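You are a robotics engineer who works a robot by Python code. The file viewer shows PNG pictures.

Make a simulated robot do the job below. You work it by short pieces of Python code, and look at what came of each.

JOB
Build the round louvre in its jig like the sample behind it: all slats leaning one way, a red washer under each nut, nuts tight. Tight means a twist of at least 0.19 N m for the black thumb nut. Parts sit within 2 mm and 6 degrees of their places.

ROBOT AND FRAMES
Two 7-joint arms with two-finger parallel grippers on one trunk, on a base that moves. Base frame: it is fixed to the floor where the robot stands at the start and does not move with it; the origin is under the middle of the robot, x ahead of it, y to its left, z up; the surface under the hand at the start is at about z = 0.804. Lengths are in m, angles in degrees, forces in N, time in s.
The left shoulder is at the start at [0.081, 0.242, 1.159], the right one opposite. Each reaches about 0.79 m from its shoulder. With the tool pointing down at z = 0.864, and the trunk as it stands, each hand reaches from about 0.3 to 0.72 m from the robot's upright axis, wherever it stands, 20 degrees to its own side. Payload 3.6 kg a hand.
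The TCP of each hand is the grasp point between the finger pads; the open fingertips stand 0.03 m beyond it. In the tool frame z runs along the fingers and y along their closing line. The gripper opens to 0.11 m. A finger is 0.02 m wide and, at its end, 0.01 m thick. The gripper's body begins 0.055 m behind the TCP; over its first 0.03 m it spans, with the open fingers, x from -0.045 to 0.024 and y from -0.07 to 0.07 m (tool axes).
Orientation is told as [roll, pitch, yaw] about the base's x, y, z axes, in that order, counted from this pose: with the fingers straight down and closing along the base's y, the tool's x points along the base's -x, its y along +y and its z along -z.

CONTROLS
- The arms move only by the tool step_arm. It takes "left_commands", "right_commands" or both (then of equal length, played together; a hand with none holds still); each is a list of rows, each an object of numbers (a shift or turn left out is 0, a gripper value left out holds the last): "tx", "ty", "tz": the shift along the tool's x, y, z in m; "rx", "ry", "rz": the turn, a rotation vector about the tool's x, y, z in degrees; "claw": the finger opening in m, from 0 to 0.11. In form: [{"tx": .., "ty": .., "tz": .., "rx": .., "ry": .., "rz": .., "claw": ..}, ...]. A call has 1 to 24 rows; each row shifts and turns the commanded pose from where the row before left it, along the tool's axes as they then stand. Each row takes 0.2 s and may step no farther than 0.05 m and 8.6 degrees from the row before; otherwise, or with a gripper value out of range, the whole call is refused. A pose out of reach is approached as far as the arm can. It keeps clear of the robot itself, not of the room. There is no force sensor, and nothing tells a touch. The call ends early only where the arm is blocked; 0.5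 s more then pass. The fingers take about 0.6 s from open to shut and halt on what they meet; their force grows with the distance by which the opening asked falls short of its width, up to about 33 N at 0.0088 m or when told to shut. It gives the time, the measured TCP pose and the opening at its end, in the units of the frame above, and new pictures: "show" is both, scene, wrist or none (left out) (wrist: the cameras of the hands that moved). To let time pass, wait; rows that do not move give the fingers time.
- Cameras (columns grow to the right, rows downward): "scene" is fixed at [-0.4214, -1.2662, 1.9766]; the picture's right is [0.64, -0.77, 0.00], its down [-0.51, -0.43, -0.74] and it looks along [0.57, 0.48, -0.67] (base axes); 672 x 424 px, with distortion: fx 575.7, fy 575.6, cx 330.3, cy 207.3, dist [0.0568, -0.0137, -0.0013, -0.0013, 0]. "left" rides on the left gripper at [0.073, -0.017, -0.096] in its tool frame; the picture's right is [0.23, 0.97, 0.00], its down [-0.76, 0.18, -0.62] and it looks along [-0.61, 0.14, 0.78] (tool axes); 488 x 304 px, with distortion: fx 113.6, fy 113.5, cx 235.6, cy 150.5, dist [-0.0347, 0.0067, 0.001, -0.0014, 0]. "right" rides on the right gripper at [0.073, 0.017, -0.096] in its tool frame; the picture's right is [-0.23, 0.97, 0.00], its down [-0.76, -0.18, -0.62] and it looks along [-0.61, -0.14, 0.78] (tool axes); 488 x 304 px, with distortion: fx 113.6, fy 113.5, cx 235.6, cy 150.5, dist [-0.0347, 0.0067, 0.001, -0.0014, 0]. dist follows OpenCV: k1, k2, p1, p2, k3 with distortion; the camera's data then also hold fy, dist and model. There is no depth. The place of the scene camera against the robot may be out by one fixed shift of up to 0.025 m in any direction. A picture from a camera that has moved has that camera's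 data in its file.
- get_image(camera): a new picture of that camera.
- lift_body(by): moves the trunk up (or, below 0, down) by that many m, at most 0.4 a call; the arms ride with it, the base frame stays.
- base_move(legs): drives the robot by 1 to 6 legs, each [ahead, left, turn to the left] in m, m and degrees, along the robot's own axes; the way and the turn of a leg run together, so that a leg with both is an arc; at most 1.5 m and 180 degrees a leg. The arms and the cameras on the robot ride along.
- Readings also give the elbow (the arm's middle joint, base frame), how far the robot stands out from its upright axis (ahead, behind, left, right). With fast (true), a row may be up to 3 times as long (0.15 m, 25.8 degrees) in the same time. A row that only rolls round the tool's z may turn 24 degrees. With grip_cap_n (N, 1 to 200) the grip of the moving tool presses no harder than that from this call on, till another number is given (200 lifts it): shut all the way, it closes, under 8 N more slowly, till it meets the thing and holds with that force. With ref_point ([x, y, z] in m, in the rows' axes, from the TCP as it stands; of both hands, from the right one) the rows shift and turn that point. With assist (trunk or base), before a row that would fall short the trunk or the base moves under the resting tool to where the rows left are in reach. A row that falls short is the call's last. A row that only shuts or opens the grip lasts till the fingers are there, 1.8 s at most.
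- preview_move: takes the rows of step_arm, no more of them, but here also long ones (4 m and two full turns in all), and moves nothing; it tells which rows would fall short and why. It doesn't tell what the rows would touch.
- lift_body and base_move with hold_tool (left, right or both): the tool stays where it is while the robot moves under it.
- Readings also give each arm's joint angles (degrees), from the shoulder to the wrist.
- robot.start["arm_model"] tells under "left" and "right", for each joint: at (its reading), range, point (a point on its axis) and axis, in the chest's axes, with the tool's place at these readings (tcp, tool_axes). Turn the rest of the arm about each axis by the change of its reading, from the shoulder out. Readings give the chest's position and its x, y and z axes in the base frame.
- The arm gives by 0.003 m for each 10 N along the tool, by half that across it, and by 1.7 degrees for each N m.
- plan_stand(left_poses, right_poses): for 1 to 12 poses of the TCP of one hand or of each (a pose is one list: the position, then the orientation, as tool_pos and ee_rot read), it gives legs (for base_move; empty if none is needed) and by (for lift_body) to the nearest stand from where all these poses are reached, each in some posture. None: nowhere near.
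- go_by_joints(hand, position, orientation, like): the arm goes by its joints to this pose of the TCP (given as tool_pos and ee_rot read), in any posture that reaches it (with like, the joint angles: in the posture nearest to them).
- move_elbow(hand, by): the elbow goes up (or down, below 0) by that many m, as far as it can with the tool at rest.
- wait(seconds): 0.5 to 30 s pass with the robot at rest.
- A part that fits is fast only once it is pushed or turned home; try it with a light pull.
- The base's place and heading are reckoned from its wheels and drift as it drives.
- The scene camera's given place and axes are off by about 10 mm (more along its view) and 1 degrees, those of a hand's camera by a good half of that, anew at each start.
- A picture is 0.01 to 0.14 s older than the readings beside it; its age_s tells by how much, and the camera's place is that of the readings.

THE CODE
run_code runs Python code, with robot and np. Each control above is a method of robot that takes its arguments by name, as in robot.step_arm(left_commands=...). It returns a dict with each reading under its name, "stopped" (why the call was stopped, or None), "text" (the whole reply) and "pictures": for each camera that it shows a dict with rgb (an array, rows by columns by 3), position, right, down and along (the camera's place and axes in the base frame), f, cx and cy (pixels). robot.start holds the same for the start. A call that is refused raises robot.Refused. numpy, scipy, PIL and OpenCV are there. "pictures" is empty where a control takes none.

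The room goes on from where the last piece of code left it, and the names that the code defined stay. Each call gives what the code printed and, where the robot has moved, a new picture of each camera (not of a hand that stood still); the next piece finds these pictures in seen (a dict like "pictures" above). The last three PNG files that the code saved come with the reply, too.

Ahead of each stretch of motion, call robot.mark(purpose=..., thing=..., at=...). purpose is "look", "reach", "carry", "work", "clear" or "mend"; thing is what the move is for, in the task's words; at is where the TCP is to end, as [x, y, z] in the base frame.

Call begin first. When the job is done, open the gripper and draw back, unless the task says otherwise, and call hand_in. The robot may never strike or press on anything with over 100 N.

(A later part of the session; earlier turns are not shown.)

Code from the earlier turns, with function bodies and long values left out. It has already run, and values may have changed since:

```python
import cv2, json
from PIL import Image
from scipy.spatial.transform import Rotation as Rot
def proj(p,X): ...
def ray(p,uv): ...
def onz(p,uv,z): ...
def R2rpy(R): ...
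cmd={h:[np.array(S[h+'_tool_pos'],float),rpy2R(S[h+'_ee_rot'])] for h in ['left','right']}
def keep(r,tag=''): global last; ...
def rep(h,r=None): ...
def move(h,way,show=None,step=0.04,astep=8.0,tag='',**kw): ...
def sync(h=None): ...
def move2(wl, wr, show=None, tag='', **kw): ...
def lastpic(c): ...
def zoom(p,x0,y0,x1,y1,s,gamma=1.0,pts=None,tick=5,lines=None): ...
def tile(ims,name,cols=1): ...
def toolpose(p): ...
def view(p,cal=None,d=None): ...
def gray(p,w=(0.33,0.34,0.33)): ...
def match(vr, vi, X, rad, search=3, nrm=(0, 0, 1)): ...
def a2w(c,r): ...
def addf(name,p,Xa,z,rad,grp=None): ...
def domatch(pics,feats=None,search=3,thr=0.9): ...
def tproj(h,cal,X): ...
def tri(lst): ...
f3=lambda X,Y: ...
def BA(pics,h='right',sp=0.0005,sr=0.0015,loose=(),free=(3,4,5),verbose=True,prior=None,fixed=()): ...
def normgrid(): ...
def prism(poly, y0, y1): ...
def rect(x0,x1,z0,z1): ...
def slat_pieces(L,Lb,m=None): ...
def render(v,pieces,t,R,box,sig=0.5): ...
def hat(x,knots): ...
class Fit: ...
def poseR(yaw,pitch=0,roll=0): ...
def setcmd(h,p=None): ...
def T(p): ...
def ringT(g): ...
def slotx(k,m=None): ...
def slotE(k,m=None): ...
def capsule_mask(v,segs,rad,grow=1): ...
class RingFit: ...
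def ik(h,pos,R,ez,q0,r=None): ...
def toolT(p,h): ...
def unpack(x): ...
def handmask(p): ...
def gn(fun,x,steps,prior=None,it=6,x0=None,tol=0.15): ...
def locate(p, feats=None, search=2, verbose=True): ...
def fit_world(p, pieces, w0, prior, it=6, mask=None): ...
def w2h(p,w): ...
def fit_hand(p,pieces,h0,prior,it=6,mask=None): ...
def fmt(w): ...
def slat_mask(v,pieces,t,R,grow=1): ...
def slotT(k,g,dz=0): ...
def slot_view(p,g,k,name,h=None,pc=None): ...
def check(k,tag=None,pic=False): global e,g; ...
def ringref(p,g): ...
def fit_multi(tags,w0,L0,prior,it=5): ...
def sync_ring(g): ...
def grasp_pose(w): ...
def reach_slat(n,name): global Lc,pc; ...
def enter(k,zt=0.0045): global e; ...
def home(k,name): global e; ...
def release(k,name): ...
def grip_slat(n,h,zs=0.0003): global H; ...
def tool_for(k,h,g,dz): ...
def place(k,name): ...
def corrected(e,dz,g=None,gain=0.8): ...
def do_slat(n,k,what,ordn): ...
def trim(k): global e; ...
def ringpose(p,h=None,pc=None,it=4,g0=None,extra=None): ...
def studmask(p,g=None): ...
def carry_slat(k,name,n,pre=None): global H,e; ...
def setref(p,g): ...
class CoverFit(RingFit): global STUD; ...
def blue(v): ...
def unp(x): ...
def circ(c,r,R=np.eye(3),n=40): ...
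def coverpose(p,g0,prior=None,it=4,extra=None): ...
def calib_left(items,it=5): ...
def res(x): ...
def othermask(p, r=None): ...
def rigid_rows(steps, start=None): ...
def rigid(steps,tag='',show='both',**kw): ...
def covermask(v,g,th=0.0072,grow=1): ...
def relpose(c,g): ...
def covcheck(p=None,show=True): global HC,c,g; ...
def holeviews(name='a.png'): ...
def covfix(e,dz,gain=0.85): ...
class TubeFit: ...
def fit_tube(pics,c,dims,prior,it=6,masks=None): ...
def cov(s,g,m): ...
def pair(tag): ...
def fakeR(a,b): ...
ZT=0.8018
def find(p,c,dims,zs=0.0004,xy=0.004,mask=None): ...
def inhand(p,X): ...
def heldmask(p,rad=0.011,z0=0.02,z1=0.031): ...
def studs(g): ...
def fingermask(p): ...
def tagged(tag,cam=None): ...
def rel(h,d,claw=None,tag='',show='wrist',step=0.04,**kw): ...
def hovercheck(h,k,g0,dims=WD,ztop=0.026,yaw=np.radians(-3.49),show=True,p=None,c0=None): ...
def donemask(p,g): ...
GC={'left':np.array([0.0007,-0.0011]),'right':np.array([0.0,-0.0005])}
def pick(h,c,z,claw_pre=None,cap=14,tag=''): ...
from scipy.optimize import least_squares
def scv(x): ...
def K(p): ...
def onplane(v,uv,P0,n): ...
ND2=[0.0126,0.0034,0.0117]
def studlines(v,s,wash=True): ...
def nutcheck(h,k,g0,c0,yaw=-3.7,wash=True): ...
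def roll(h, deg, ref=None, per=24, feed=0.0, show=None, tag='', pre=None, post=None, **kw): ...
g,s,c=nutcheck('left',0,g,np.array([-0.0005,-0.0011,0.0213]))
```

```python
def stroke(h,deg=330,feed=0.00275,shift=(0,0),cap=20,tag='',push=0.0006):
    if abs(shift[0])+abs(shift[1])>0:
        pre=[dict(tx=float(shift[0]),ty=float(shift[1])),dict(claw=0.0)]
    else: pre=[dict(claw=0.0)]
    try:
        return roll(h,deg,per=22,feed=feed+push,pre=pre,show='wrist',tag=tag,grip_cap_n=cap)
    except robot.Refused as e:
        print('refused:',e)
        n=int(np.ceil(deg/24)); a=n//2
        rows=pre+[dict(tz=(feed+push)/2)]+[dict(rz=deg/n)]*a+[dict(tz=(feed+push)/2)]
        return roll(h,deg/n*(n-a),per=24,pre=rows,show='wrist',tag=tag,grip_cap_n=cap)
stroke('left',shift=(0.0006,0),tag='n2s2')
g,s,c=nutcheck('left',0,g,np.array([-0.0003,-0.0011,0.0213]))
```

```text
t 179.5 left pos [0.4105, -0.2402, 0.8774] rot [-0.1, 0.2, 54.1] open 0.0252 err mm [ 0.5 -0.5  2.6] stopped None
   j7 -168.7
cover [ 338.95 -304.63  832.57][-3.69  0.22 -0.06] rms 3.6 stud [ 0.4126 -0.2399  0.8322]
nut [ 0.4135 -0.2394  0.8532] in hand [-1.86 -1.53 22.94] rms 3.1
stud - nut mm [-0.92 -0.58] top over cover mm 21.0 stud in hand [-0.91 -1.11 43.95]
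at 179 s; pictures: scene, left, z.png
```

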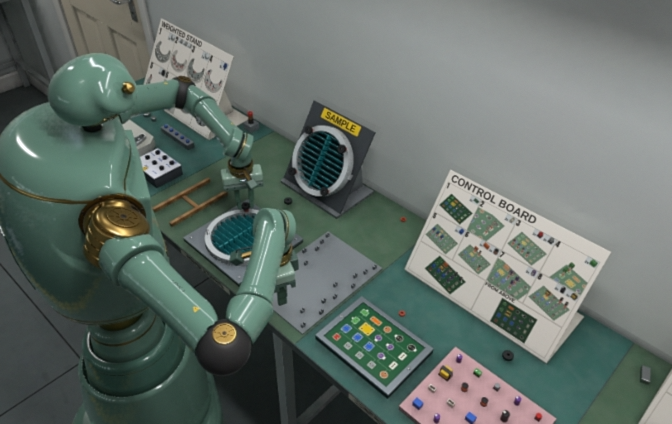

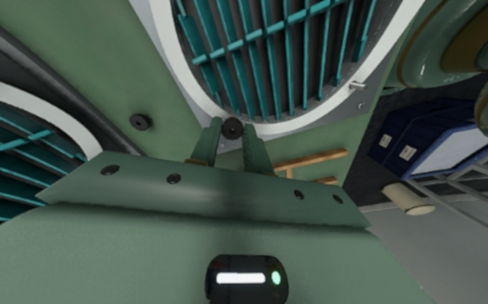

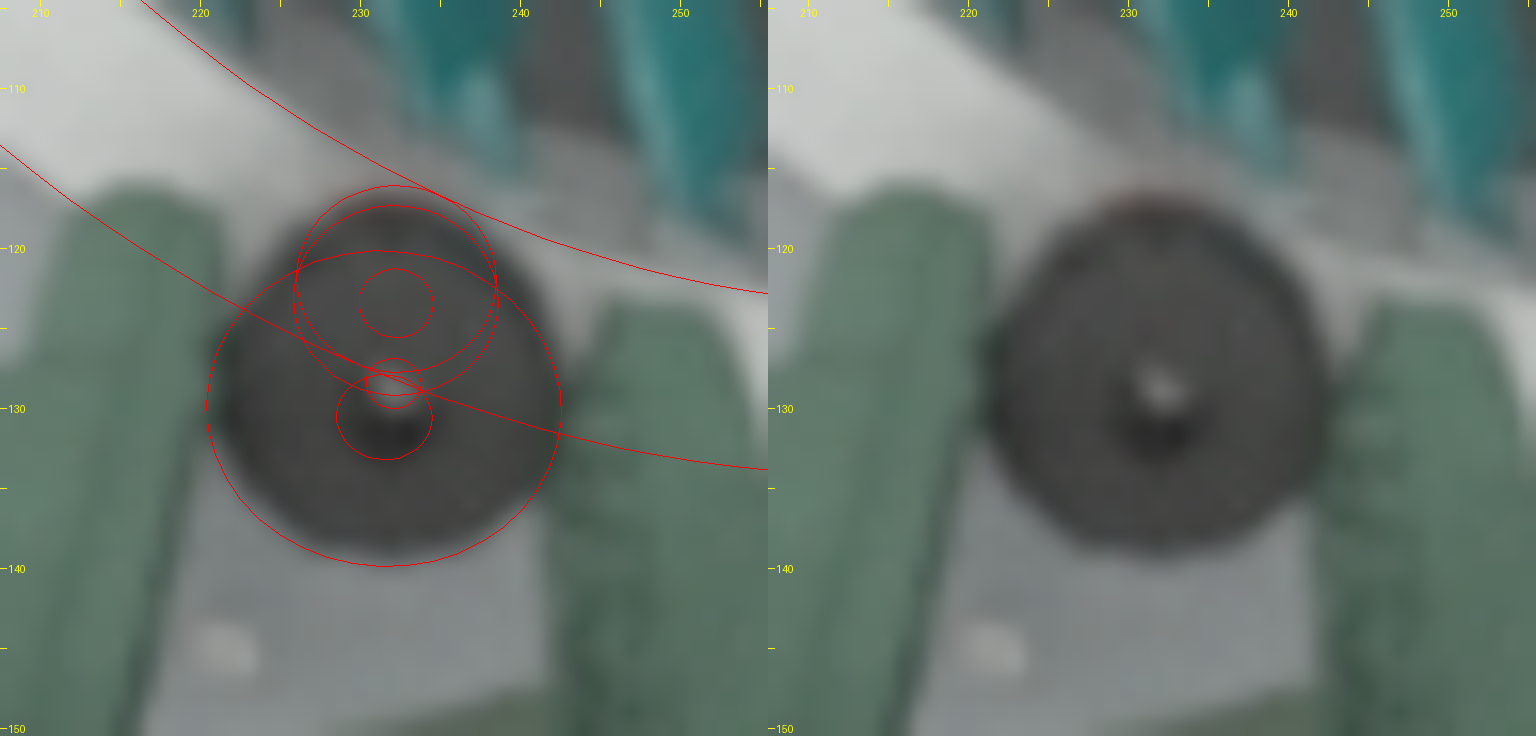

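```python
def rect(p,c,half=0.02,res=0.00008,gain=2.0):
    # top view in the tool's axes (up = tool +x, right = tool +y) round the point c
    v=view(p); t,R=v['T']; a=np.arange(-half,half,res)
    X=c+(-a[:,None,None])*R[:,0]+a[None,:,None]*R[:,1]
    uv=proj(v,X).astype(np.float32); im=cv2.remap(p['rgb'],uv[...,0],uv[...,1],cv2.INTER_CUBIC)
    return Image.fromarray(np.clip(im.astype(float)*gain,0,255).astype(np.uint8))
ims=[]
for tg in ['seatn2','n2s1a','n2s1b','n2b1','n2s2']:
    q=tagged(tg,'left'); t,R=view(q)['T']; g1=np.array([0.3385,-0.3045,0.8333,np.radians(-3.7),0,0])
    hm=heldmask(q,rad=0.017,z0=0.019,z1=0.035)
    for i in range(2):
        gg,sd,rms,f=coverpose(q,g1,prior=[.002,.002,.002,.0005,.0002,.0002],extra=hm|studmask(q,np.r_[g1[:2],g1[2]-0.007,g1[3:]])|donemask(q,g1)); g1[:3]=gg[:3]
    sh=inhand(q,studs(gg)[0]); print(tg,fmt(gg),'stud in hand',np.round(sh*1000,2),'open',q['open'],'tcp z view %.4f'%t[2],np.round(R2rpy(R),2))
    ims.append(rect(q,t+R@np.r_[sh[:2],0.0215]))
tile(ims,'z.png',3)
```

```text
seatn2 [ 338.38 -303.73  833.37][-3.7 -0.  -0. ] stud in hand [-2.94  0.17 48.04] open 0.0243 tcp z view 0.8814 [-0.39 -0.1  24.29]
n2s1a [ 337.48 -302.61  833.5 ][-3.7 -0.  -0. ] stud in hand [-1.89 -2.87 46.14] open 0.024 tcp z view 0.8797 [ 6.4000e-01  1.1000e-01 -1.5576e+02]
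n2s1b [ 338.53 -304.14  833.8 ][-3.7   0.02 -0.  ] stud in hand [-2.18 -0.49 43.98] open 0.024 tcp z view 0.8778 [-5.000e-02  2.700e-01  5.416e+01]
n2b1 [ 339.05 -304.66  834.11][-3.7 -0.   0. ] stud in hand [-3.000e-02 -8.300e-01  4.513e+01] open 0.034 tcp z view 0.8792 [-0.33  0.03 24.4 ]
n2s2 [ 338.74 -304.74  832.73][-3.7   0.01 -0.  ] stud in hand [-0.7  -1.03 43.47] open 0.0252 tcp z view 0.8762 [-4.000e-02  1.700e-01  5.406e+01]
at 179 s; pictures: z.png
```

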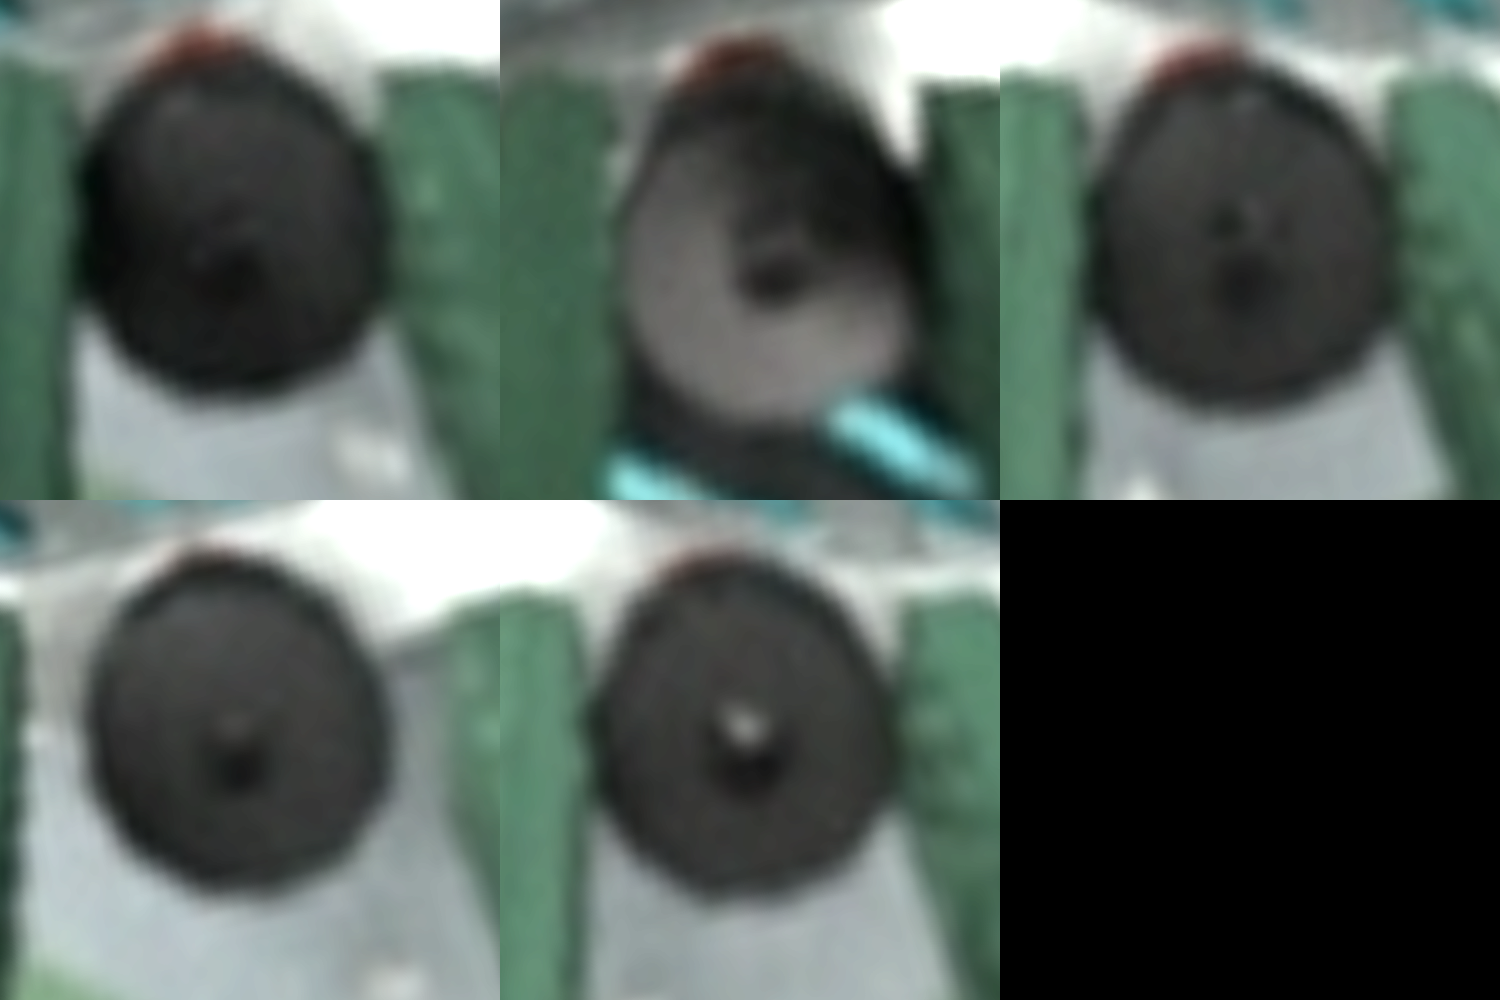

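```python
def back(h,deg=330,tag='',claw=0.034,dz=0.0):
    pre=[dict(claw=claw)]
    return roll(h,-deg,per=24,feed=dz,pre=pre,show='wrist',tag=tag)
def stroke(h,deg=330,feed=0.0019,shift=(0,0),cap=20,tag=''):
    pre=([dict(tx=float(shift[0]),ty=float(shift[1]))] if abs(shift[0])+abs(shift[1])>0 else [])+[dict(claw=0.0),dict(claw=0.0)]
    return roll(h,deg,per=22,feed=feed,pre=pre,show='wrist',tag=tag,grip_cap_n=cap)
GCOV=np.array([0.3385,-0.3045,0.8333,np.radians(-3.7),0,0])
def nutstate(tg,h,k,zn=0.0215):
    q=tagged(tg,h); t,R=view(q)['T']; g1=GCOV.copy()
    hm=heldmask(q,rad=0.017,z0=0.019,z1=0.035)
    for i in range(2):
        gg,sd,rms,f=coverpose(q,g1,prior=[.002,.002,.002,.0005,.0002,.0002],extra=hm|studmask(q,np.r_[g1[:2],g1[2]-0.007,g1[3:]])|donemask(q,g1)); g1[:3]=gg[:3]
    sw=studs(gg)[k]; sh=inhand(q,sw)
    c,sdc,rmsc,F=find(q,t+R@np.r_[sh[:2],zn],ND2,zs=0.0001,xy=0.002,mask=handmask(q))
    # height of the nut's top: where the ray to its centre passes the stud's axis
    o=view(q)['position']; d=c-o; lam=((sw-o)[:2]@d[:2])/(d[:2]@d[:2]); top=o+lam*d
    print(tg,'stud in hand',np.round(sh*1000,2),'nut top over cover %.1f'%((top[2]-sw[2])*1000),'top in hand %.1f'%(inhand(q,top)[2]*1000),'open',q['open'],'yaw %.2f'%R2rpy(R)[2])
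    return rect(q,c),sh
back('left',315,tag='n2b2')
stroke('left',315,tag='n2s3')
tile([nutstate(tg,'left',0)[0] for tg in ['seatn2','n2s1b','n2b1','n2s2','n2b2','n2s3']],'z.png',3)
```

```text
t 183.2 left pos [0.4099, -0.2404, 0.8756] rot [-0.4, 0.1, 9.4] open 0.0342 err mm [-0.1 -0.7  0.8] stopped None
   j7 143.5
t 187.3 left pos [0.4108, -0.2397, 0.8758] rot [0.0, -0.1, 54.3] open 0.0251 err mm [0.8 0.  2.9] stopped None
   j7 -168.4
seatn2 stud in hand [-2.94  0.17 48.04] nut top over cover 26.3 top in hand 21.8 open 0.0243 yaw 24.29
n2s1b stud in hand [-2.18 -0.49 43.98] nut top over cover 24.1 top in hand 19.8 open 0.024 yaw 54.16
n2b1 stud in hand [-3.000e-02 -8.300e-01  4.513e+01] nut top over cover 22.7 top in hand 22.4 open 0.034 yaw 24.40
n2s2 stud in hand [-0.7  -1.03 43.47] nut top over cover 22.6 top in hand 20.8 open 0.0252 yaw 54.06
n2b2 stud in hand [-0.46 -0.55 41.68] nut top over cover 22.1 top in hand 19.6 open 0.0342 yaw 9.37
n2s3 stud in hand [-0.37 -1.11 39.95] nut top over cover 21.7 top in hand 18.3 open 0.0251 yaw 54.30
at 187 s; pictures: scene, left, z.png
```

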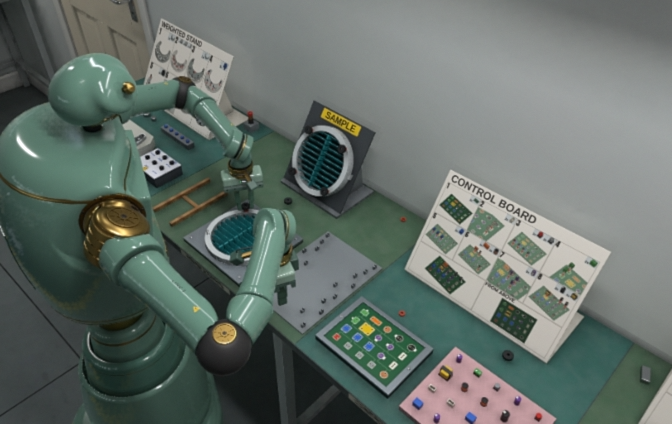

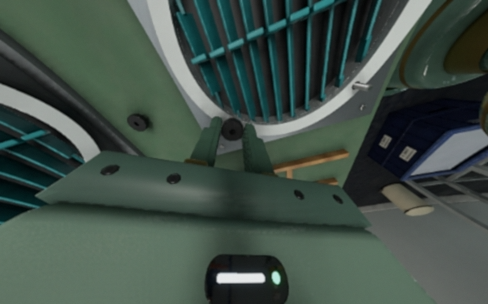

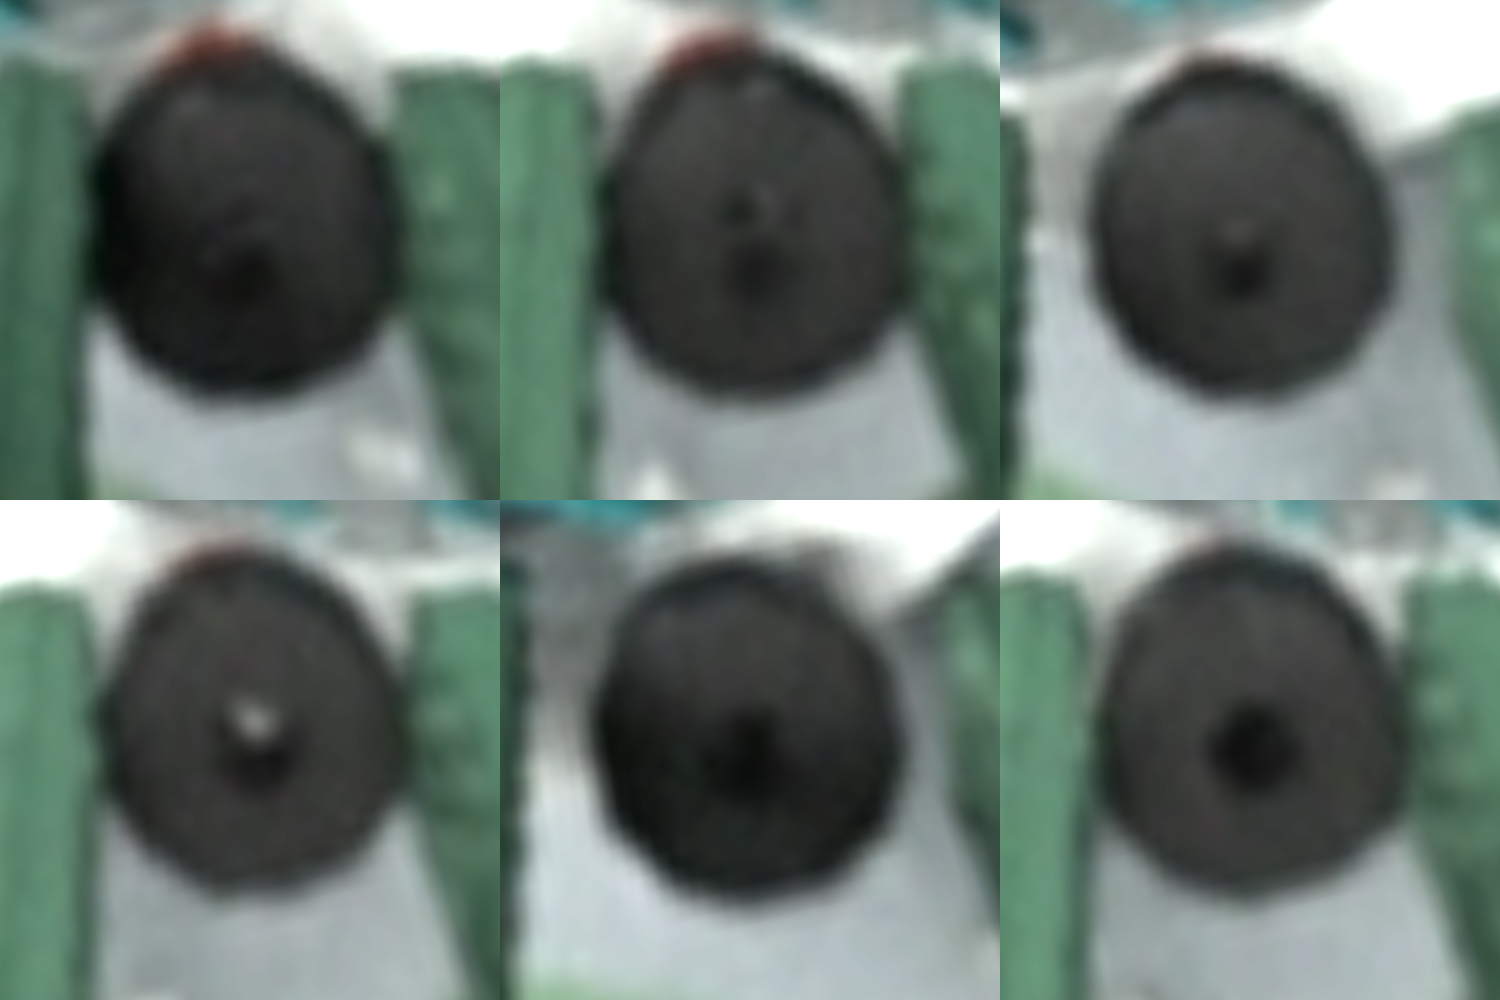

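```python
qs=tagged('hovn2','left'); qg=tagged('gripw2','left'); qn=tagged('n2s1a','left')
cn,sd,rms,F=find(qn,np.array([0.543,-0.2855,ZT+0.0117]),ND2,xy=0.006); print(cn,sd,rms)
vn=view(qn); vg=view(qg)
cg=np.array([0.6113,-0.1262,0.8131])
Ln=[proj(vn,circ(cn-[0,0,d],0.013)) for d in (0,0.006,0.0115)]
Lg=[proj(vg,circ(cg-[0,0,d],0.013)) for d in (0,0.006,0.0115)]
tile([zoom(qs,0,0,100,100,8,0.5,tick=10),zoom(qn,312,22,362,72,16,0.5,lines=Ln),zoom(qg,60,0,110,50,16,0.5,lines=Lg),zoom(qg,60,0,110,50,16,0.5)],'z.png',2)
```

```text
[ 0.54353472 -0.28578306  0.81343914] [0.00016142 0.00016348 0.0003155 ] 3.3964808854112767
at 187 s; pictures: z.png
```

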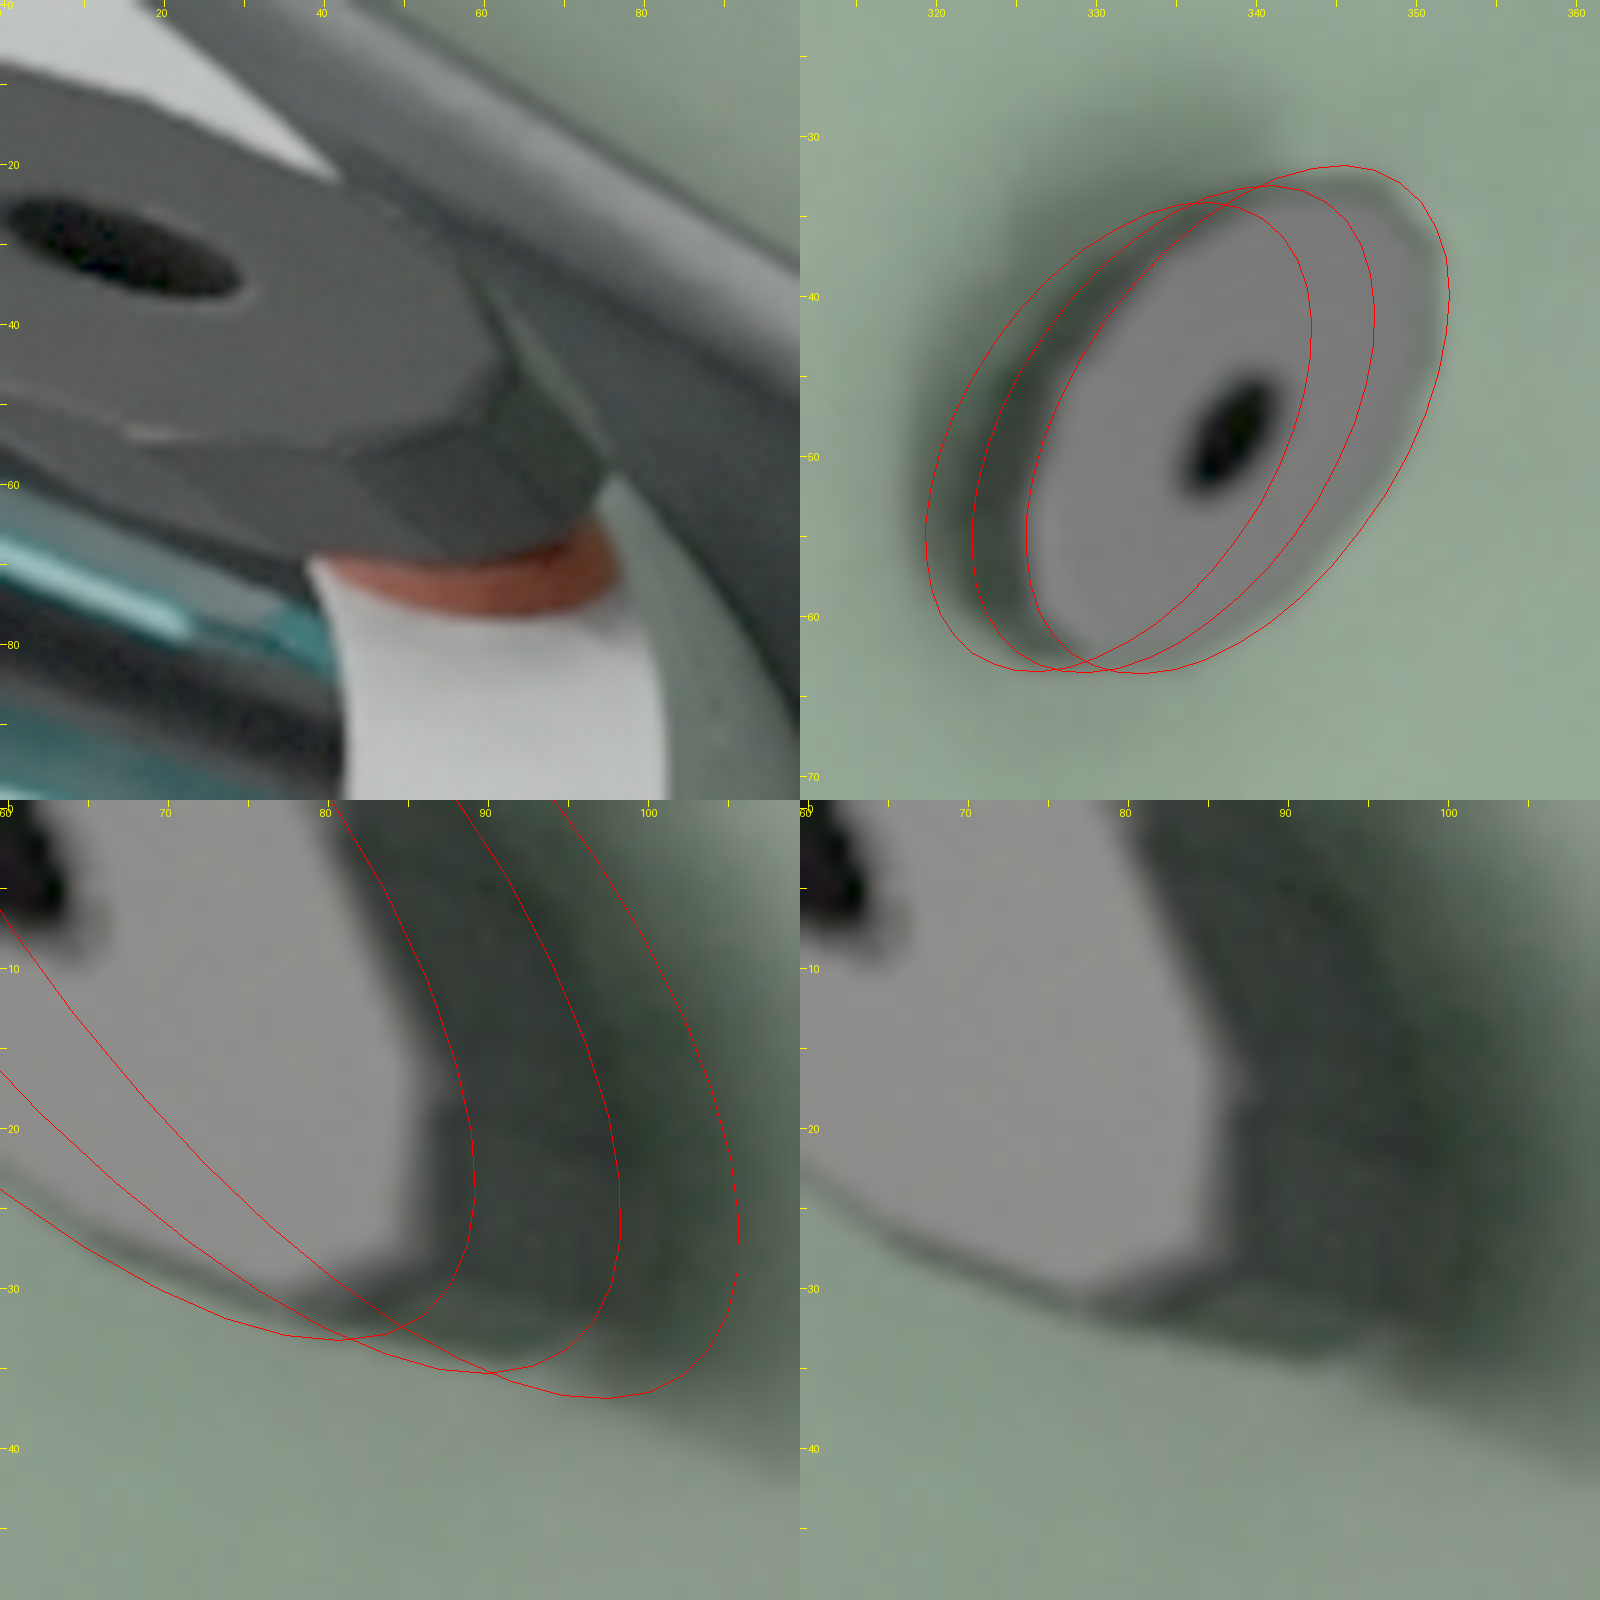

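```python
obs=[]
for tg in ['liftw1','hovw1','hovn2s','n2s1a','n2s1b','n2s2','n2s3']:
    q=tagged(tg,'left')
    try:
        cc,sd,rms,F=find(q,np.array([0.5435,-0.2857,0.8134]),[0.0126,0.0034,0.007],xy=0.004,zs=0.0001)
        uv=proj(view(q),cc); obs.append((view(q),uv)); print(tg,np.round(uv,1),np.round(cc,4),round(rms,1),np.round(view(q)['position'],3))
    except Exception as e: print(tg,e)
print(tri(obs))
obs=[]
for tg in ['liftw1','hovw1','hovw2','hovn2']:
    q=tagged(tg,'left')
    cc,sd,rms,F=find(q,np.array([0.612,-0.125,0.8134]),[0.0126,0.0034,0.007],xy=0.004,zs=0.0001)
    uv=proj(view(q),cc); obs.append((view(q),uv)); print(tg,np.round(uv,1),np.round(cc,4),round(rms,1),np.round(view(q)['position'],3))
print(tri(obs))
tile([zoom(qs,0,0,110,130,8,0.5,tick=5),zoom(tagged('hovn2s','left'),40,140,100,190,14,0.5),],'z.png',2)
```

```text
liftw1 [ 51.2 121.5] [ 0.5423 -0.288   0.8134] 4.0 [ 0.508 -0.026  0.96 ]
hovw1 [301.1 157.8] [ 0.542  -0.2858  0.8134] 2.9 [ 0.35  -0.355  0.981]
hovn2s [171.9 154.6] [ 0.5451 -0.2863  0.8134] 2.5 [ 0.356 -0.275  0.982]
n2s1a [338.2  48.9] [ 0.5434 -0.2856  0.8135] 3.3 [ 0.463 -0.202  0.972]
n2s1b [139.6 123.5] [ 0.5438 -0.2852  0.8134] 3.5 [ 0.386 -0.296  0.971]
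n2s2 [138.4 122.9] [ 0.5437 -0.286   0.8134] 3.5 [ 0.386 -0.296  0.969]
n2s3 [136.5 123.1] [ 0.5456 -0.2855  0.8134] 3.7 [ 0.387 -0.295  0.967]
(array([ 0.54256649, -0.28569656,  0.81471813]), [array([0.52, 0.38]), array([0.35, 0.62]), array([ 0.44, -0.2 ]), array([0.12, 0.73]), array([-0.27, -0.21]), array([0.12, 0.27]), array([ 0.78, -0.52])])
liftw1 [181.7 148.8] [ 0.6113 -0.1253  0.8134] 3.2 [ 0.508 -0.026  0.96 ]
hovw1 [379.7 158.6] [ 0.6092 -0.125   0.8134] 4.2 [ 0.35  -0.355  0.981]
hovw2 [115.8  25. ] [ 0.6104 -0.1265  0.8133] 3.5 [ 0.64  -0.022  0.959]
hovn2 [232.5 118.1] [ 0.6128 -0.1252  0.8134] 2.2 [ 0.558 -0.15   0.961]
(array([ 0.61099939, -0.12513215,  0.81392534]), [array([-0.09,  0.02]), array([-0.15,  0.74]), array([1.31, 0.66]), array([ 0.64, -0.99])])
at 187 s; pictures: z.png
```

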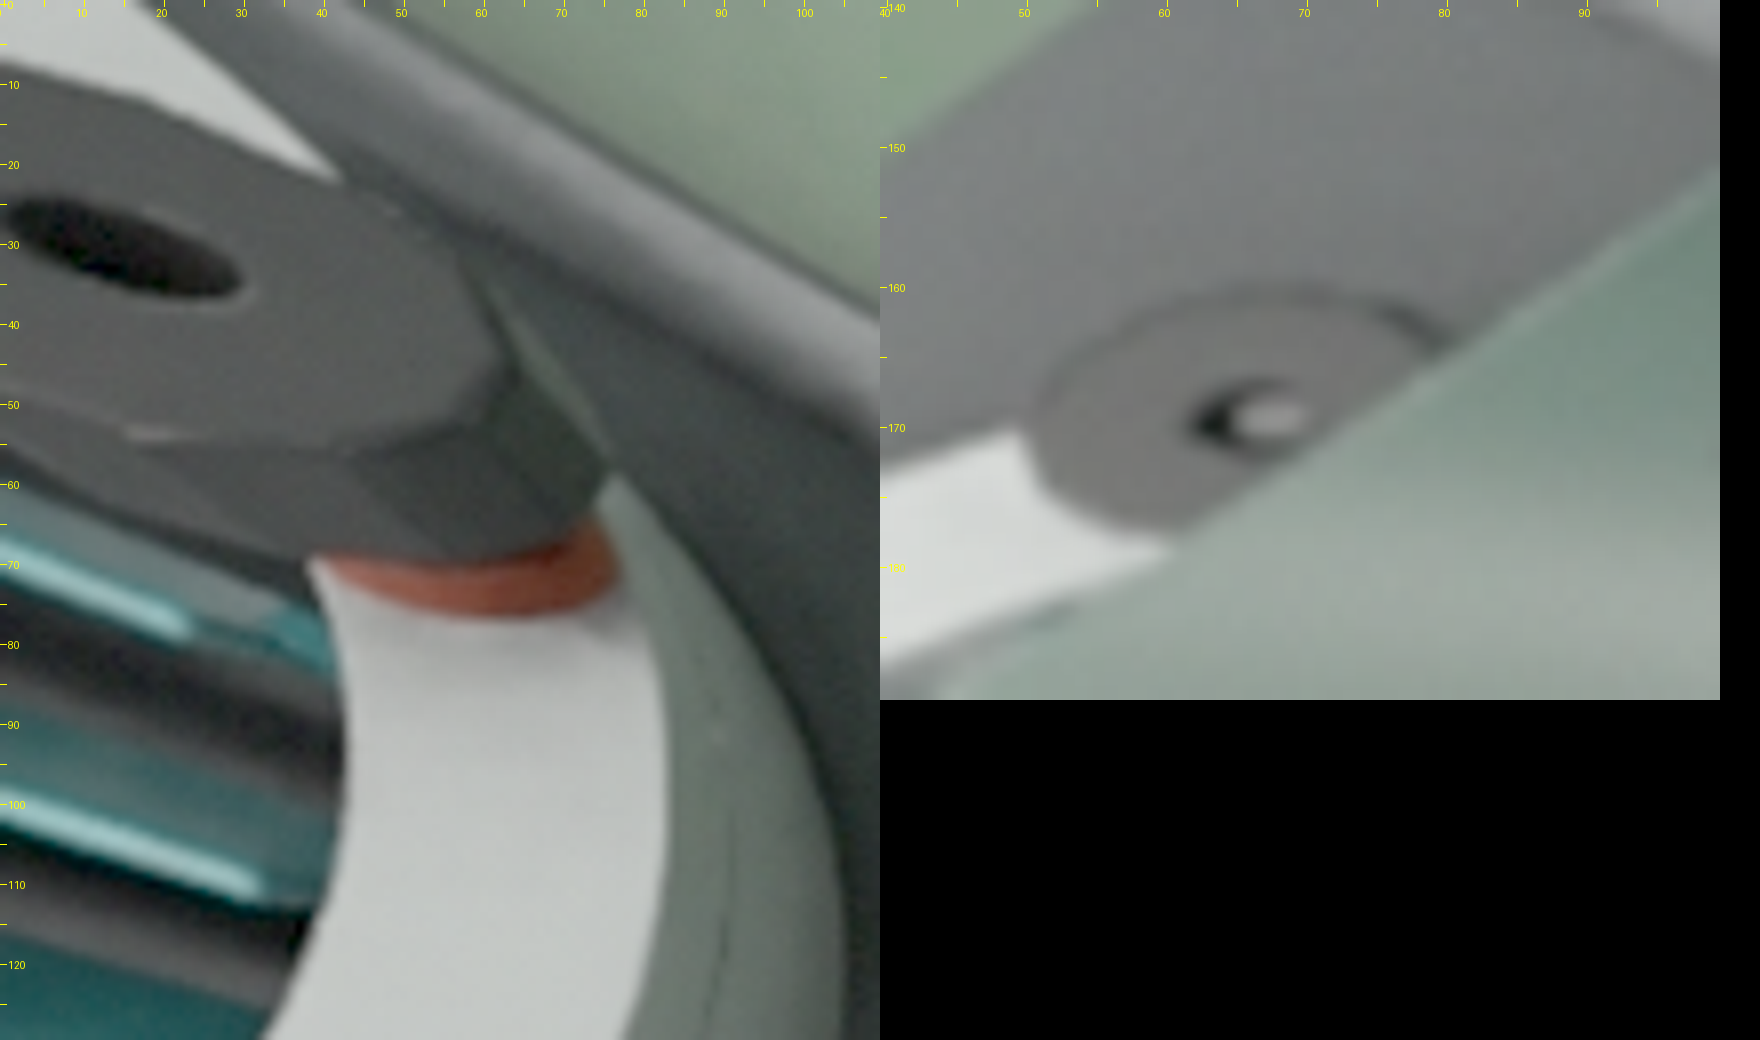

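```python
vq=view(qs)
top=[(17,11.5),(42,22),(62.5,43),(58.5,51.5),(42,55.5),(16,53.5)]
hole=[(1,26),(8,24.3),(20,26.5),(28,31.5),(30.2,35),(24,36.7),(12,34.5),(3,30)]
bot=[(76,58),(73,66),(58,70.3),(34,68)]
wash=[(42,71),(50,74.7),(62,76.5),(72,75),(77,70.5)]
cin=[(39,69.5),(42.5,80),(43.5,92),(42.5,104),(39,116),(33,129)]
cout=[(79,75),(82,88),(82.7,100),(81.5,115),(77,129)]
def sframe(x):
    Rs=Rot.from_euler('ZY',[x[3],-x[4]]).as_matrix()  # local x up the slope, z out of the board
    return x[:3],Rs
def rad_at(uvs,o,Rs,hh,cen=np.zeros(2)):
    d=ray(vq,np.array(uvs,float))@Rs; c0=(vq['position']-o)@Rs; lam=(hh-c0[2])/d[:,2]; Pp=c0[:2]+d[:,:2]*lam[:,None]
    return np.hypot(*(Pp-cen).T)
def resid(x):
    o,Rs=sframe(x); cen=np.array([0.0693,-0.0693])
    return np.r_[(rad_at(top,o,Rs,x[5])-0.0125),(rad_at(hole,o,Rs,x[5])-x[7]),(rad_at(bot,o,Rs,x[6])-0.013),(rad_at(wash,o,Rs,0)-x[8]),(rad_at(cin,o,Rs,0,cen)-0.09),(rad_at(cout,o,Rs,0,cen)-0.106),(x[3]+0.065)*0.02,(x[4]-1.02)*0.01,(x[8]-0.008)*1]*1000
so=least_squares(resid,np.r_[0.615,-0.249,0.867,-0.061,1.02,0.016,0.009,0.0034,0.008],x_scale=0.001)
print(np.round(so.x,4),np.round(so.fun,2)); print('sd',np.round(np.sqrt(np.diag(np.linalg.inv(so.jac.T@so.jac)))*0.25,4))
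```

```text
[ 0.6134 -0.2561  0.8664 -0.0764  0.9816  0.0185  0.01    0.0032  0.008 ] [-0.43 -0.08  0.17  0.4   0.18  0.54  0.27  0.11  0.36  0.01 -0.03 -0.6
 -0.32  0.19 -0.16  0.4  -0.03 -0.34  0.18  0.12 -0.2  -0.12  0.03  0.19
  0.28  0.13  0.1   0.01  0.04 -0.25 -0.15 -0.12  0.11 -0.14 -0.23 -0.38
  0.01]
sd [0.0005 0.0007 0.0007 0.0087 0.007  0.0003 0.0003 0.0001 0.0002]
at 187 s; pictures: none, as the robot has not moved
```

```python
def register(qa,qb,zpl=0.815):
    # small motion of the hand between two pictures, from tracked points
    va=view(qa); ga=cv2.cvtColor(qa['rgb'],cv2.COLOR_RGB2GRAY); gb=cv2.cvtColor(qb['rgb'],cv2.COLOR_RGB2GRAY)
    m=cv2.dilate((handmask(qa)|handmask(qb)|heldmask(qa,0.017,0.018,0.035)).astype(np.uint8),np.ones((13,13),np.uint8))
    pa=cv2.goodFeaturesToTrack(ga,300,0.005,5,mask=(1-m).astype(np.uint8)*255)
    pb,st,er=cv2.calcOpticalFlowPyrLK(ga,gb,pa,None,winSize=(11,11),maxLevel=2,criteria=(3,50,0.001))
    pa=pa[st[:,0]>0,0].astype(float); pb=pb[st[:,0]>0,0].astype(float)
    d=ray(va,pa); ok=d[:,2]<-0.25; pa,pb=pa[ok],pb[ok]
    X=onz(va,pa,0.833); gq=np.hypot(X[:,0]-GCOV[0],X[:,1]-GCOV[1])>0.11; X[gq]=onz(va,pa[gq],0.805)
    ok=X[:,0]>0.21; X,pb=X[ok],pb[ok]
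    o=least_squares(lambda x:(proj(view(qa,d=np.r_[x[:3]/1000,np.radians(x[3:])]),X)-pb).ravel(),np.zeros(6),loss='soft_l1',f_scale=0.1)
    return o.x,np.sqrt(np.diag(np.linalg.inv(o.jac.T@o.jac)))*np.median(np.abs(o.fun))*1.5,len(X)
move('left',[(None,None,0.034)],show='wrist',tag='n2o3')
x,sd,n=register(tagged('n2s3','left'),tagged('n2o3','left')); print(np.round(x,3),np.round(sd,3),n)
for a,b in (('onw1','onw1'),('n2s1b','n2s2'),('n2s2','n2s3')):
    x,sd,n=register(tagged(a,'left'),tagged(b,'left')); print(a,b,np.round(x,3),np.round(sd,3),n)
tile([nutstate(tg,'left',0)[0] for tg in ['n2s3','n2o3']],'z.png',2)
```

```text
t 187.8 left pos [0.4106, -0.2413, 0.8741] rot [-0.1, -0.1, 54.3] open 0.0344 err mm [ 0.6 -1.6  1.2] stopped None
[-0.469 -1.321 -0.625  0.097  0.041 -0.19 ] [0.087 0.162 0.161 0.172 0.044 0.029] 218
onw1 onw1 [0. 0. 0. 0. 0. 0.] [0. 0. 0. 0. 0. 0.] 293
n2s1b n2s2 [ 0.946  2.02  -1.021 -0.557  0.31  -0.093] [0.177 0.285 0.312 0.257 0.091 0.065] 206
n2s2 n2s3 [ 0.38   0.469 -3.836 -0.354  0.09   0.167] [0.111 0.153 0.177 0.159 0.066 0.037] 208
n2s3 stud in hand [-0.37 -1.11 39.95] nut top over cover 21.7 top in hand 18.3 open 0.0251 yaw 54.30
n2o3 stud in hand [-1.58 -1.01 39.6 ] nut top over cover 21.7 top in hand 17.9 open 0.0344 yaw 54.22
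at 188 s; pictures: scene, left, z.png
```

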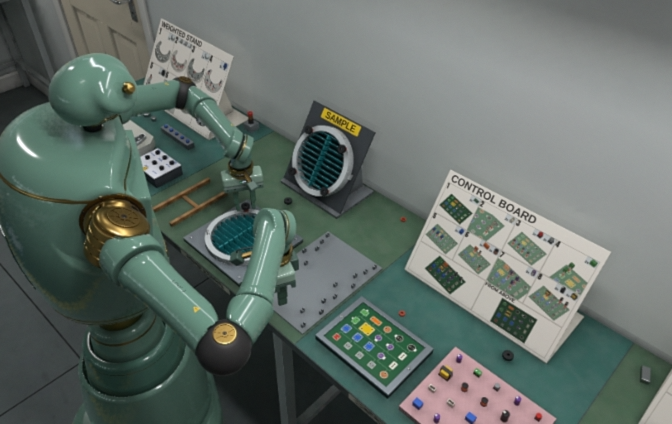

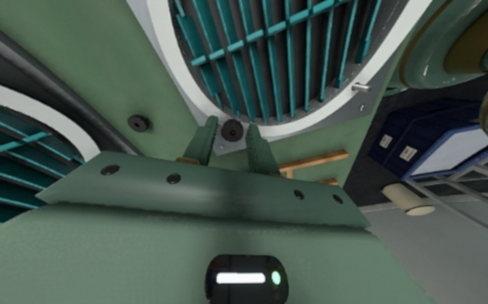

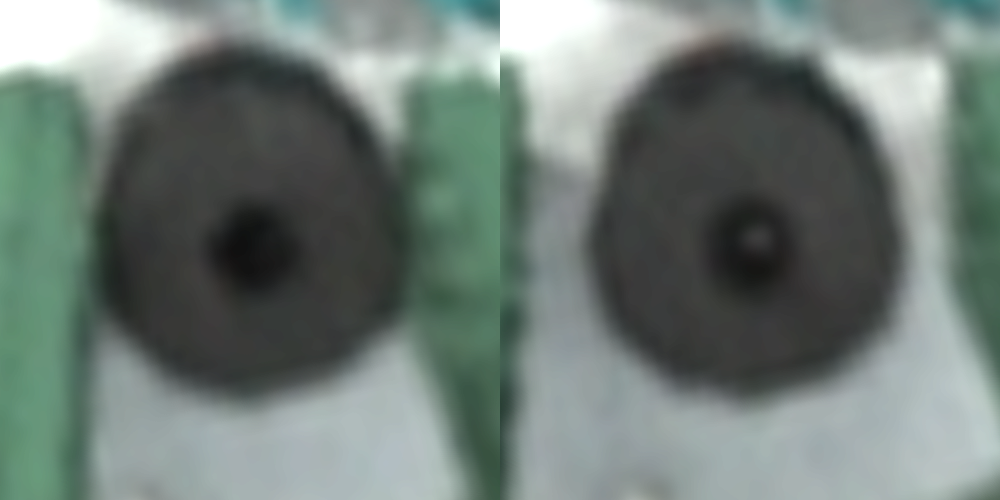

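```python
from scipy.ndimage import map_coordinates
def nutphase(q,c,a0=100,a1=260,plot=None):
    # angle from tool +x towards tool +y; returns the corner phase in the tool's axes (mod 30) and the outline's centre
    v=view(q); t,R=v['T']; gr=(q['rgb'].astype(float).mean(2)/255)**2.2
    th=np.radians(np.arange(a0,a1,1.5)); rr=np.arange(0.009,0.017,0.00005)
    X=c+rr[None,:,None]*(np.cos(th)[:,None,None]*R[:,0]+np.sin(th)[:,None,None]*R[:,1]); uv=proj(v,X)
    I=map_coordinates(gr,[uv[...,1],uv[...,0]],order=3)
    lo=I[:,:25].mean(1); hi=I[:,-25:].mean(1); e=[]
    for i in range(len(th)):
        k=np.argmax(I[i]>(lo[i]+hi[i])/2); e.append(rr[k])
    e=np.array(e)*1000
    Am=np.c_[np.ones_like(th),np.cos(th),np.sin(th),np.cos(2*th),np.sin(2*th),np.cos(12*th),np.sin(12*th)]
    co=np.linalg.lstsq(Am,e,rcond=None)[0]; ph=np.degrees(np.arctan2(co[6],co[5]))/12
    c3=np.linalg.lstsq(Am[:,[0,1,2,5,6]],e,rcond=None)[0]
    return ph%30,np.hypot(co[5],co[6]),np.std(e-Am@co),c3[:3]
for tg in ['hovn2s','seatn2','n2s1b','n2b1','n2s2','n2b2','n2s3','n2o3']:
    q=tagged(tg,'left'); t,R=view(q)['T']
    c,sdc,rmsc,F=find(q,t+R@np.array([-0.001,-0.0011,0.0205]),[0.0126,0.0034,0.008],zs=0.0001,xy=0.003,mask=handmask(q))
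    op=q['open']>0.03
    ph,am,rs,c3=nutphase(q,c,*((95,265) if op else (122,238)))
    print(tg,'corner phase in tool %.1f amp %.2f res %.2f'%(ph,am,rs),np.round(c3,2),'yaw %.1f'%R2rpy(R)[2],'(pads on flats = 15)')
```

```text
hovn2s corner phase in tool 13.0 amp 0.11 res 0.11 [11.8  -1.36  0.81] yaw 24.3 (pads on flats = 15)
seatn2 corner phase in tool 13.9 amp 0.13 res 0.11 [11.76 -1.55  0.62] yaw 24.3 (pads on flats = 15)
n2s1b corner phase in tool 12.0 amp 0.09 res 0.13 [12.61 -0.44  0.73] yaw 54.2 (pads on flats = 15)
n2b1 corner phase in tool 16.4 amp 0.16 res 0.08 [12.48 -0.33 -0.33] yaw 24.4 (pads on flats = 15)
n2s2 corner phase in tool 14.3 amp 0.16 res 0.14 [11.25 -1.64  0.58] yaw 54.1 (pads on flats = 15)
n2b2 corner phase in tool 29.1 amp 0.20 res 0.11 [12.73 -0.57 -0.18] yaw 9.4 (pads on flats = 15)
n2s3 corner phase in tool 29.2 amp 0.09 res 0.13 [12.21 -0.73  0.26] yaw 54.3 (pads on flats = 15)
n2o3 corner phase in tool 27.3 amp 0.19 res 0.13 [13.11  0.25 -0.17] yaw 54.2 (pads on flats = 15)
at 188 s; pictures: none, as the robot has not moved
```

```python
def phase(tg,h,zn=0.020):
    q=tagged(tg,h); t,R=view(q)['T']
    c,sdc,rmsc,F=find(q,t+R@np.r_[GC[h],zn],[0.0126,0.0034,0.008],zs=0.0001,xy=0.003,mask=handmask(q))
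    ph,am,rs,c3=nutphase(q,c,*((95,265) if q['open']>0.03 else (122,238)))
    lag=(R2rpy(R)[2]-R2rpy(cmd[h][1])[2]+180)%360-180
    print(tg,'phase %.1f amp %.2f res %.2f'%(ph,am,rs),'open',q['open'],'yaw lag %.2f'%lag,'nut in hand',np.round(inhand(q,c)*1000,1))
    return rect(q,c),ph,lag
roll('left',-315,per=24,show='wrist',tag='n2b3'); i1=phase('n2b3','left')[0]
stroke('left',150,feed=0.001,tag='n2s4a'); i2=phase('n2s4a','left')[0]
nutstate('n2b3','left',0); nutstate('n2s4a','left',0)
tile([i1,i2],'z.png',2)
```

```text
t 191.0 left pos [0.4129, -0.2396, 0.8738] rot [-0.1, -0.1, 9.5] open 0.0344 err mm [2.9 0.1 0.9] stopped None
   j7 143.7
n2b3 phase 13.1 amp 0.08 res 0.14 open 0.0344 yaw lag 0.45 nut in hand [-0.7 -0.2 20. ]
t 193.9 left pos [0.4107, -0.2395, 0.8738] rot [0.2, 0.2, -140.7] open 0.025 err mm [0.7 0.2 1.9] stopped None
   j7 -5.1
n2s4a phase 13.3 amp 1.07 res 1.94 open 0.025 yaw lag 0.18 nut in hand [ 1.  -1.6 20. ]
n2b3 stud in hand [-0.15 -0.16 39.45] nut top over cover 20.9 top in hand 18.6 open 0.0344 yaw 9.45
n2s4a stud in hand [ 2.04  0.31 34.76] nut top over cover 15.7 top in hand 19.1 open 0.025 yaw -140.82
at 194 s; pictures: scene, left, z.png
```

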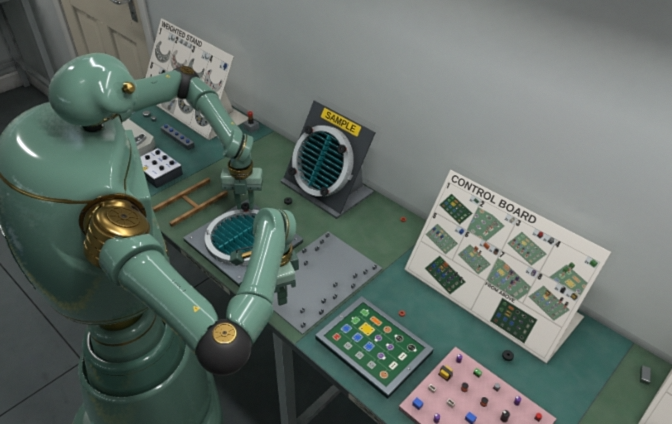

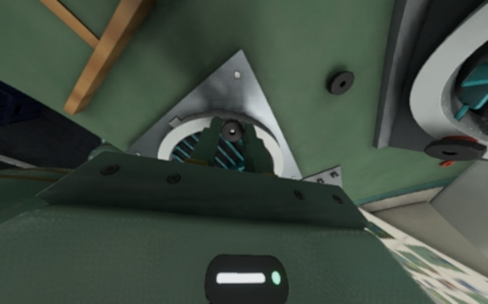

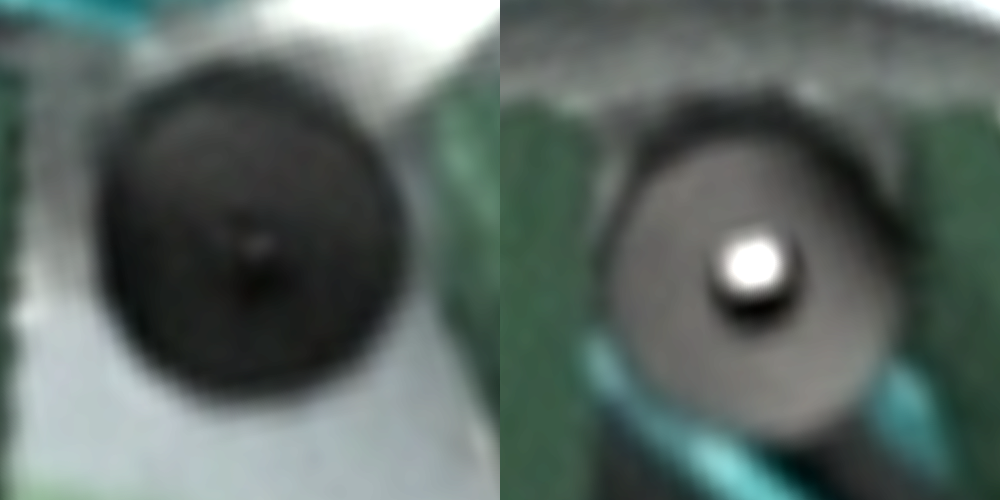

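```python
roll('left',160,per=16,feed=0.0005,show='wrist',tag='n2s4b'); i1=phase('n2s4b','left')[0]
nutstate('n2s4b','left',0)
x,sd,n=register(tagged('n2o3','left'),tagged('n2s4b','left')); print(np.round(x,3),np.round(sd,3),n)
tile([i1],'z.png',1)
```

```text
t 196.2 left pos [0.4111, -0.2388, 0.8731] rot [-0.1, 0.1, 59.3] open 0.025 err mm [1.1 0.9 1.7] stopped None
   j7 -163.9
n2s4b phase 10.1 amp 0.11 res 0.09 open 0.025 yaw lag 0.20 nut in hand [-1.8 -1.6 20. ]
n2s4b stud in hand [-0.92 -1.01 38.15] nut top over cover 20.5 top in hand 17.6 open 0.025 yaw 59.20
[-0.88   1.608 -0.855 -1.716 -0.563  4.654] [0.758 1.808 1.784 1.667 0.481 0.283] 195
at 196 s; pictures: scene, left, z.png
```

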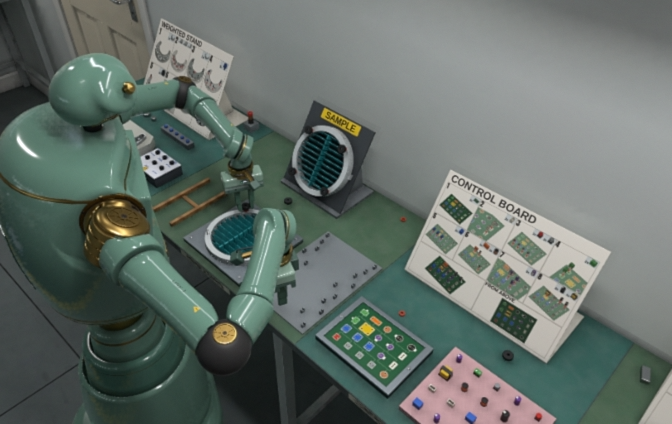

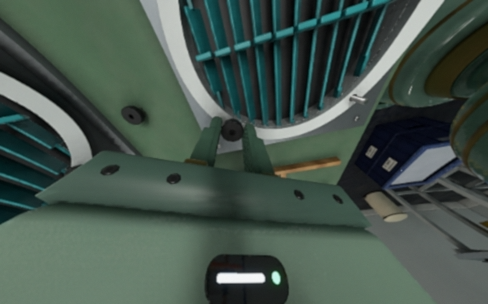

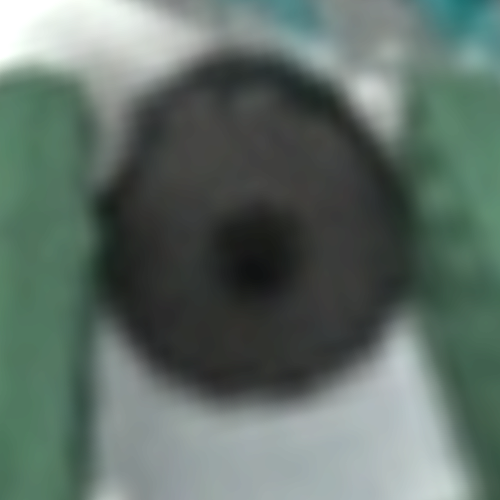

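```python
back('left',330,tag='n2b4'); i1=phase('n2b4','left',0.019)[0]; nutstate('n2b4','left',0)
stroke('left',330,feed=0.001,tag='n2s5'); i2=phase('n2s5','left',0.019)[0]; nutstate('n2s5','left',0)
tile([i1,i2],'z.png',2)
```

```text
t 199.9 left pos [0.4109, -0.2399, 0.8723] rot [-0.4, -0.1, 29.3] open 0.0339 err mm [ 0.9 -0.2  0.9] stopped None
   j7 163.4
n2b4 phase 12.4 amp 0.07 res 0.24 open 0.0339 yaw lag 0.34 nut in hand [-1.7 -0.5 19. ]
n2b4 stud in hand [-1.250e+00 -3.000e-02  3.813e+01] nut top over cover 20.9 top in hand 17.3 open 0.0339 yaw 29.34
t 204.3 left pos [0.4106, -0.2408, 0.8707] rot [-0.1, 0.1, 59.1] open 0.0243 err mm [ 0.6 -1.1  0.3] stopped None
   j7 -164.2
n2s5 phase 12.5 amp 0.18 res 0.11 open 0.0243 yaw lag 0.09 nut in hand [-1.9 -1.4 19. ]
n2s5 stud in hand [-1.01 -1.09 36.29] nut top over cover 12.4 top in hand 23.9 open 0.0243 yaw 59.09
at 204 s; pictures: scene, z.png
```

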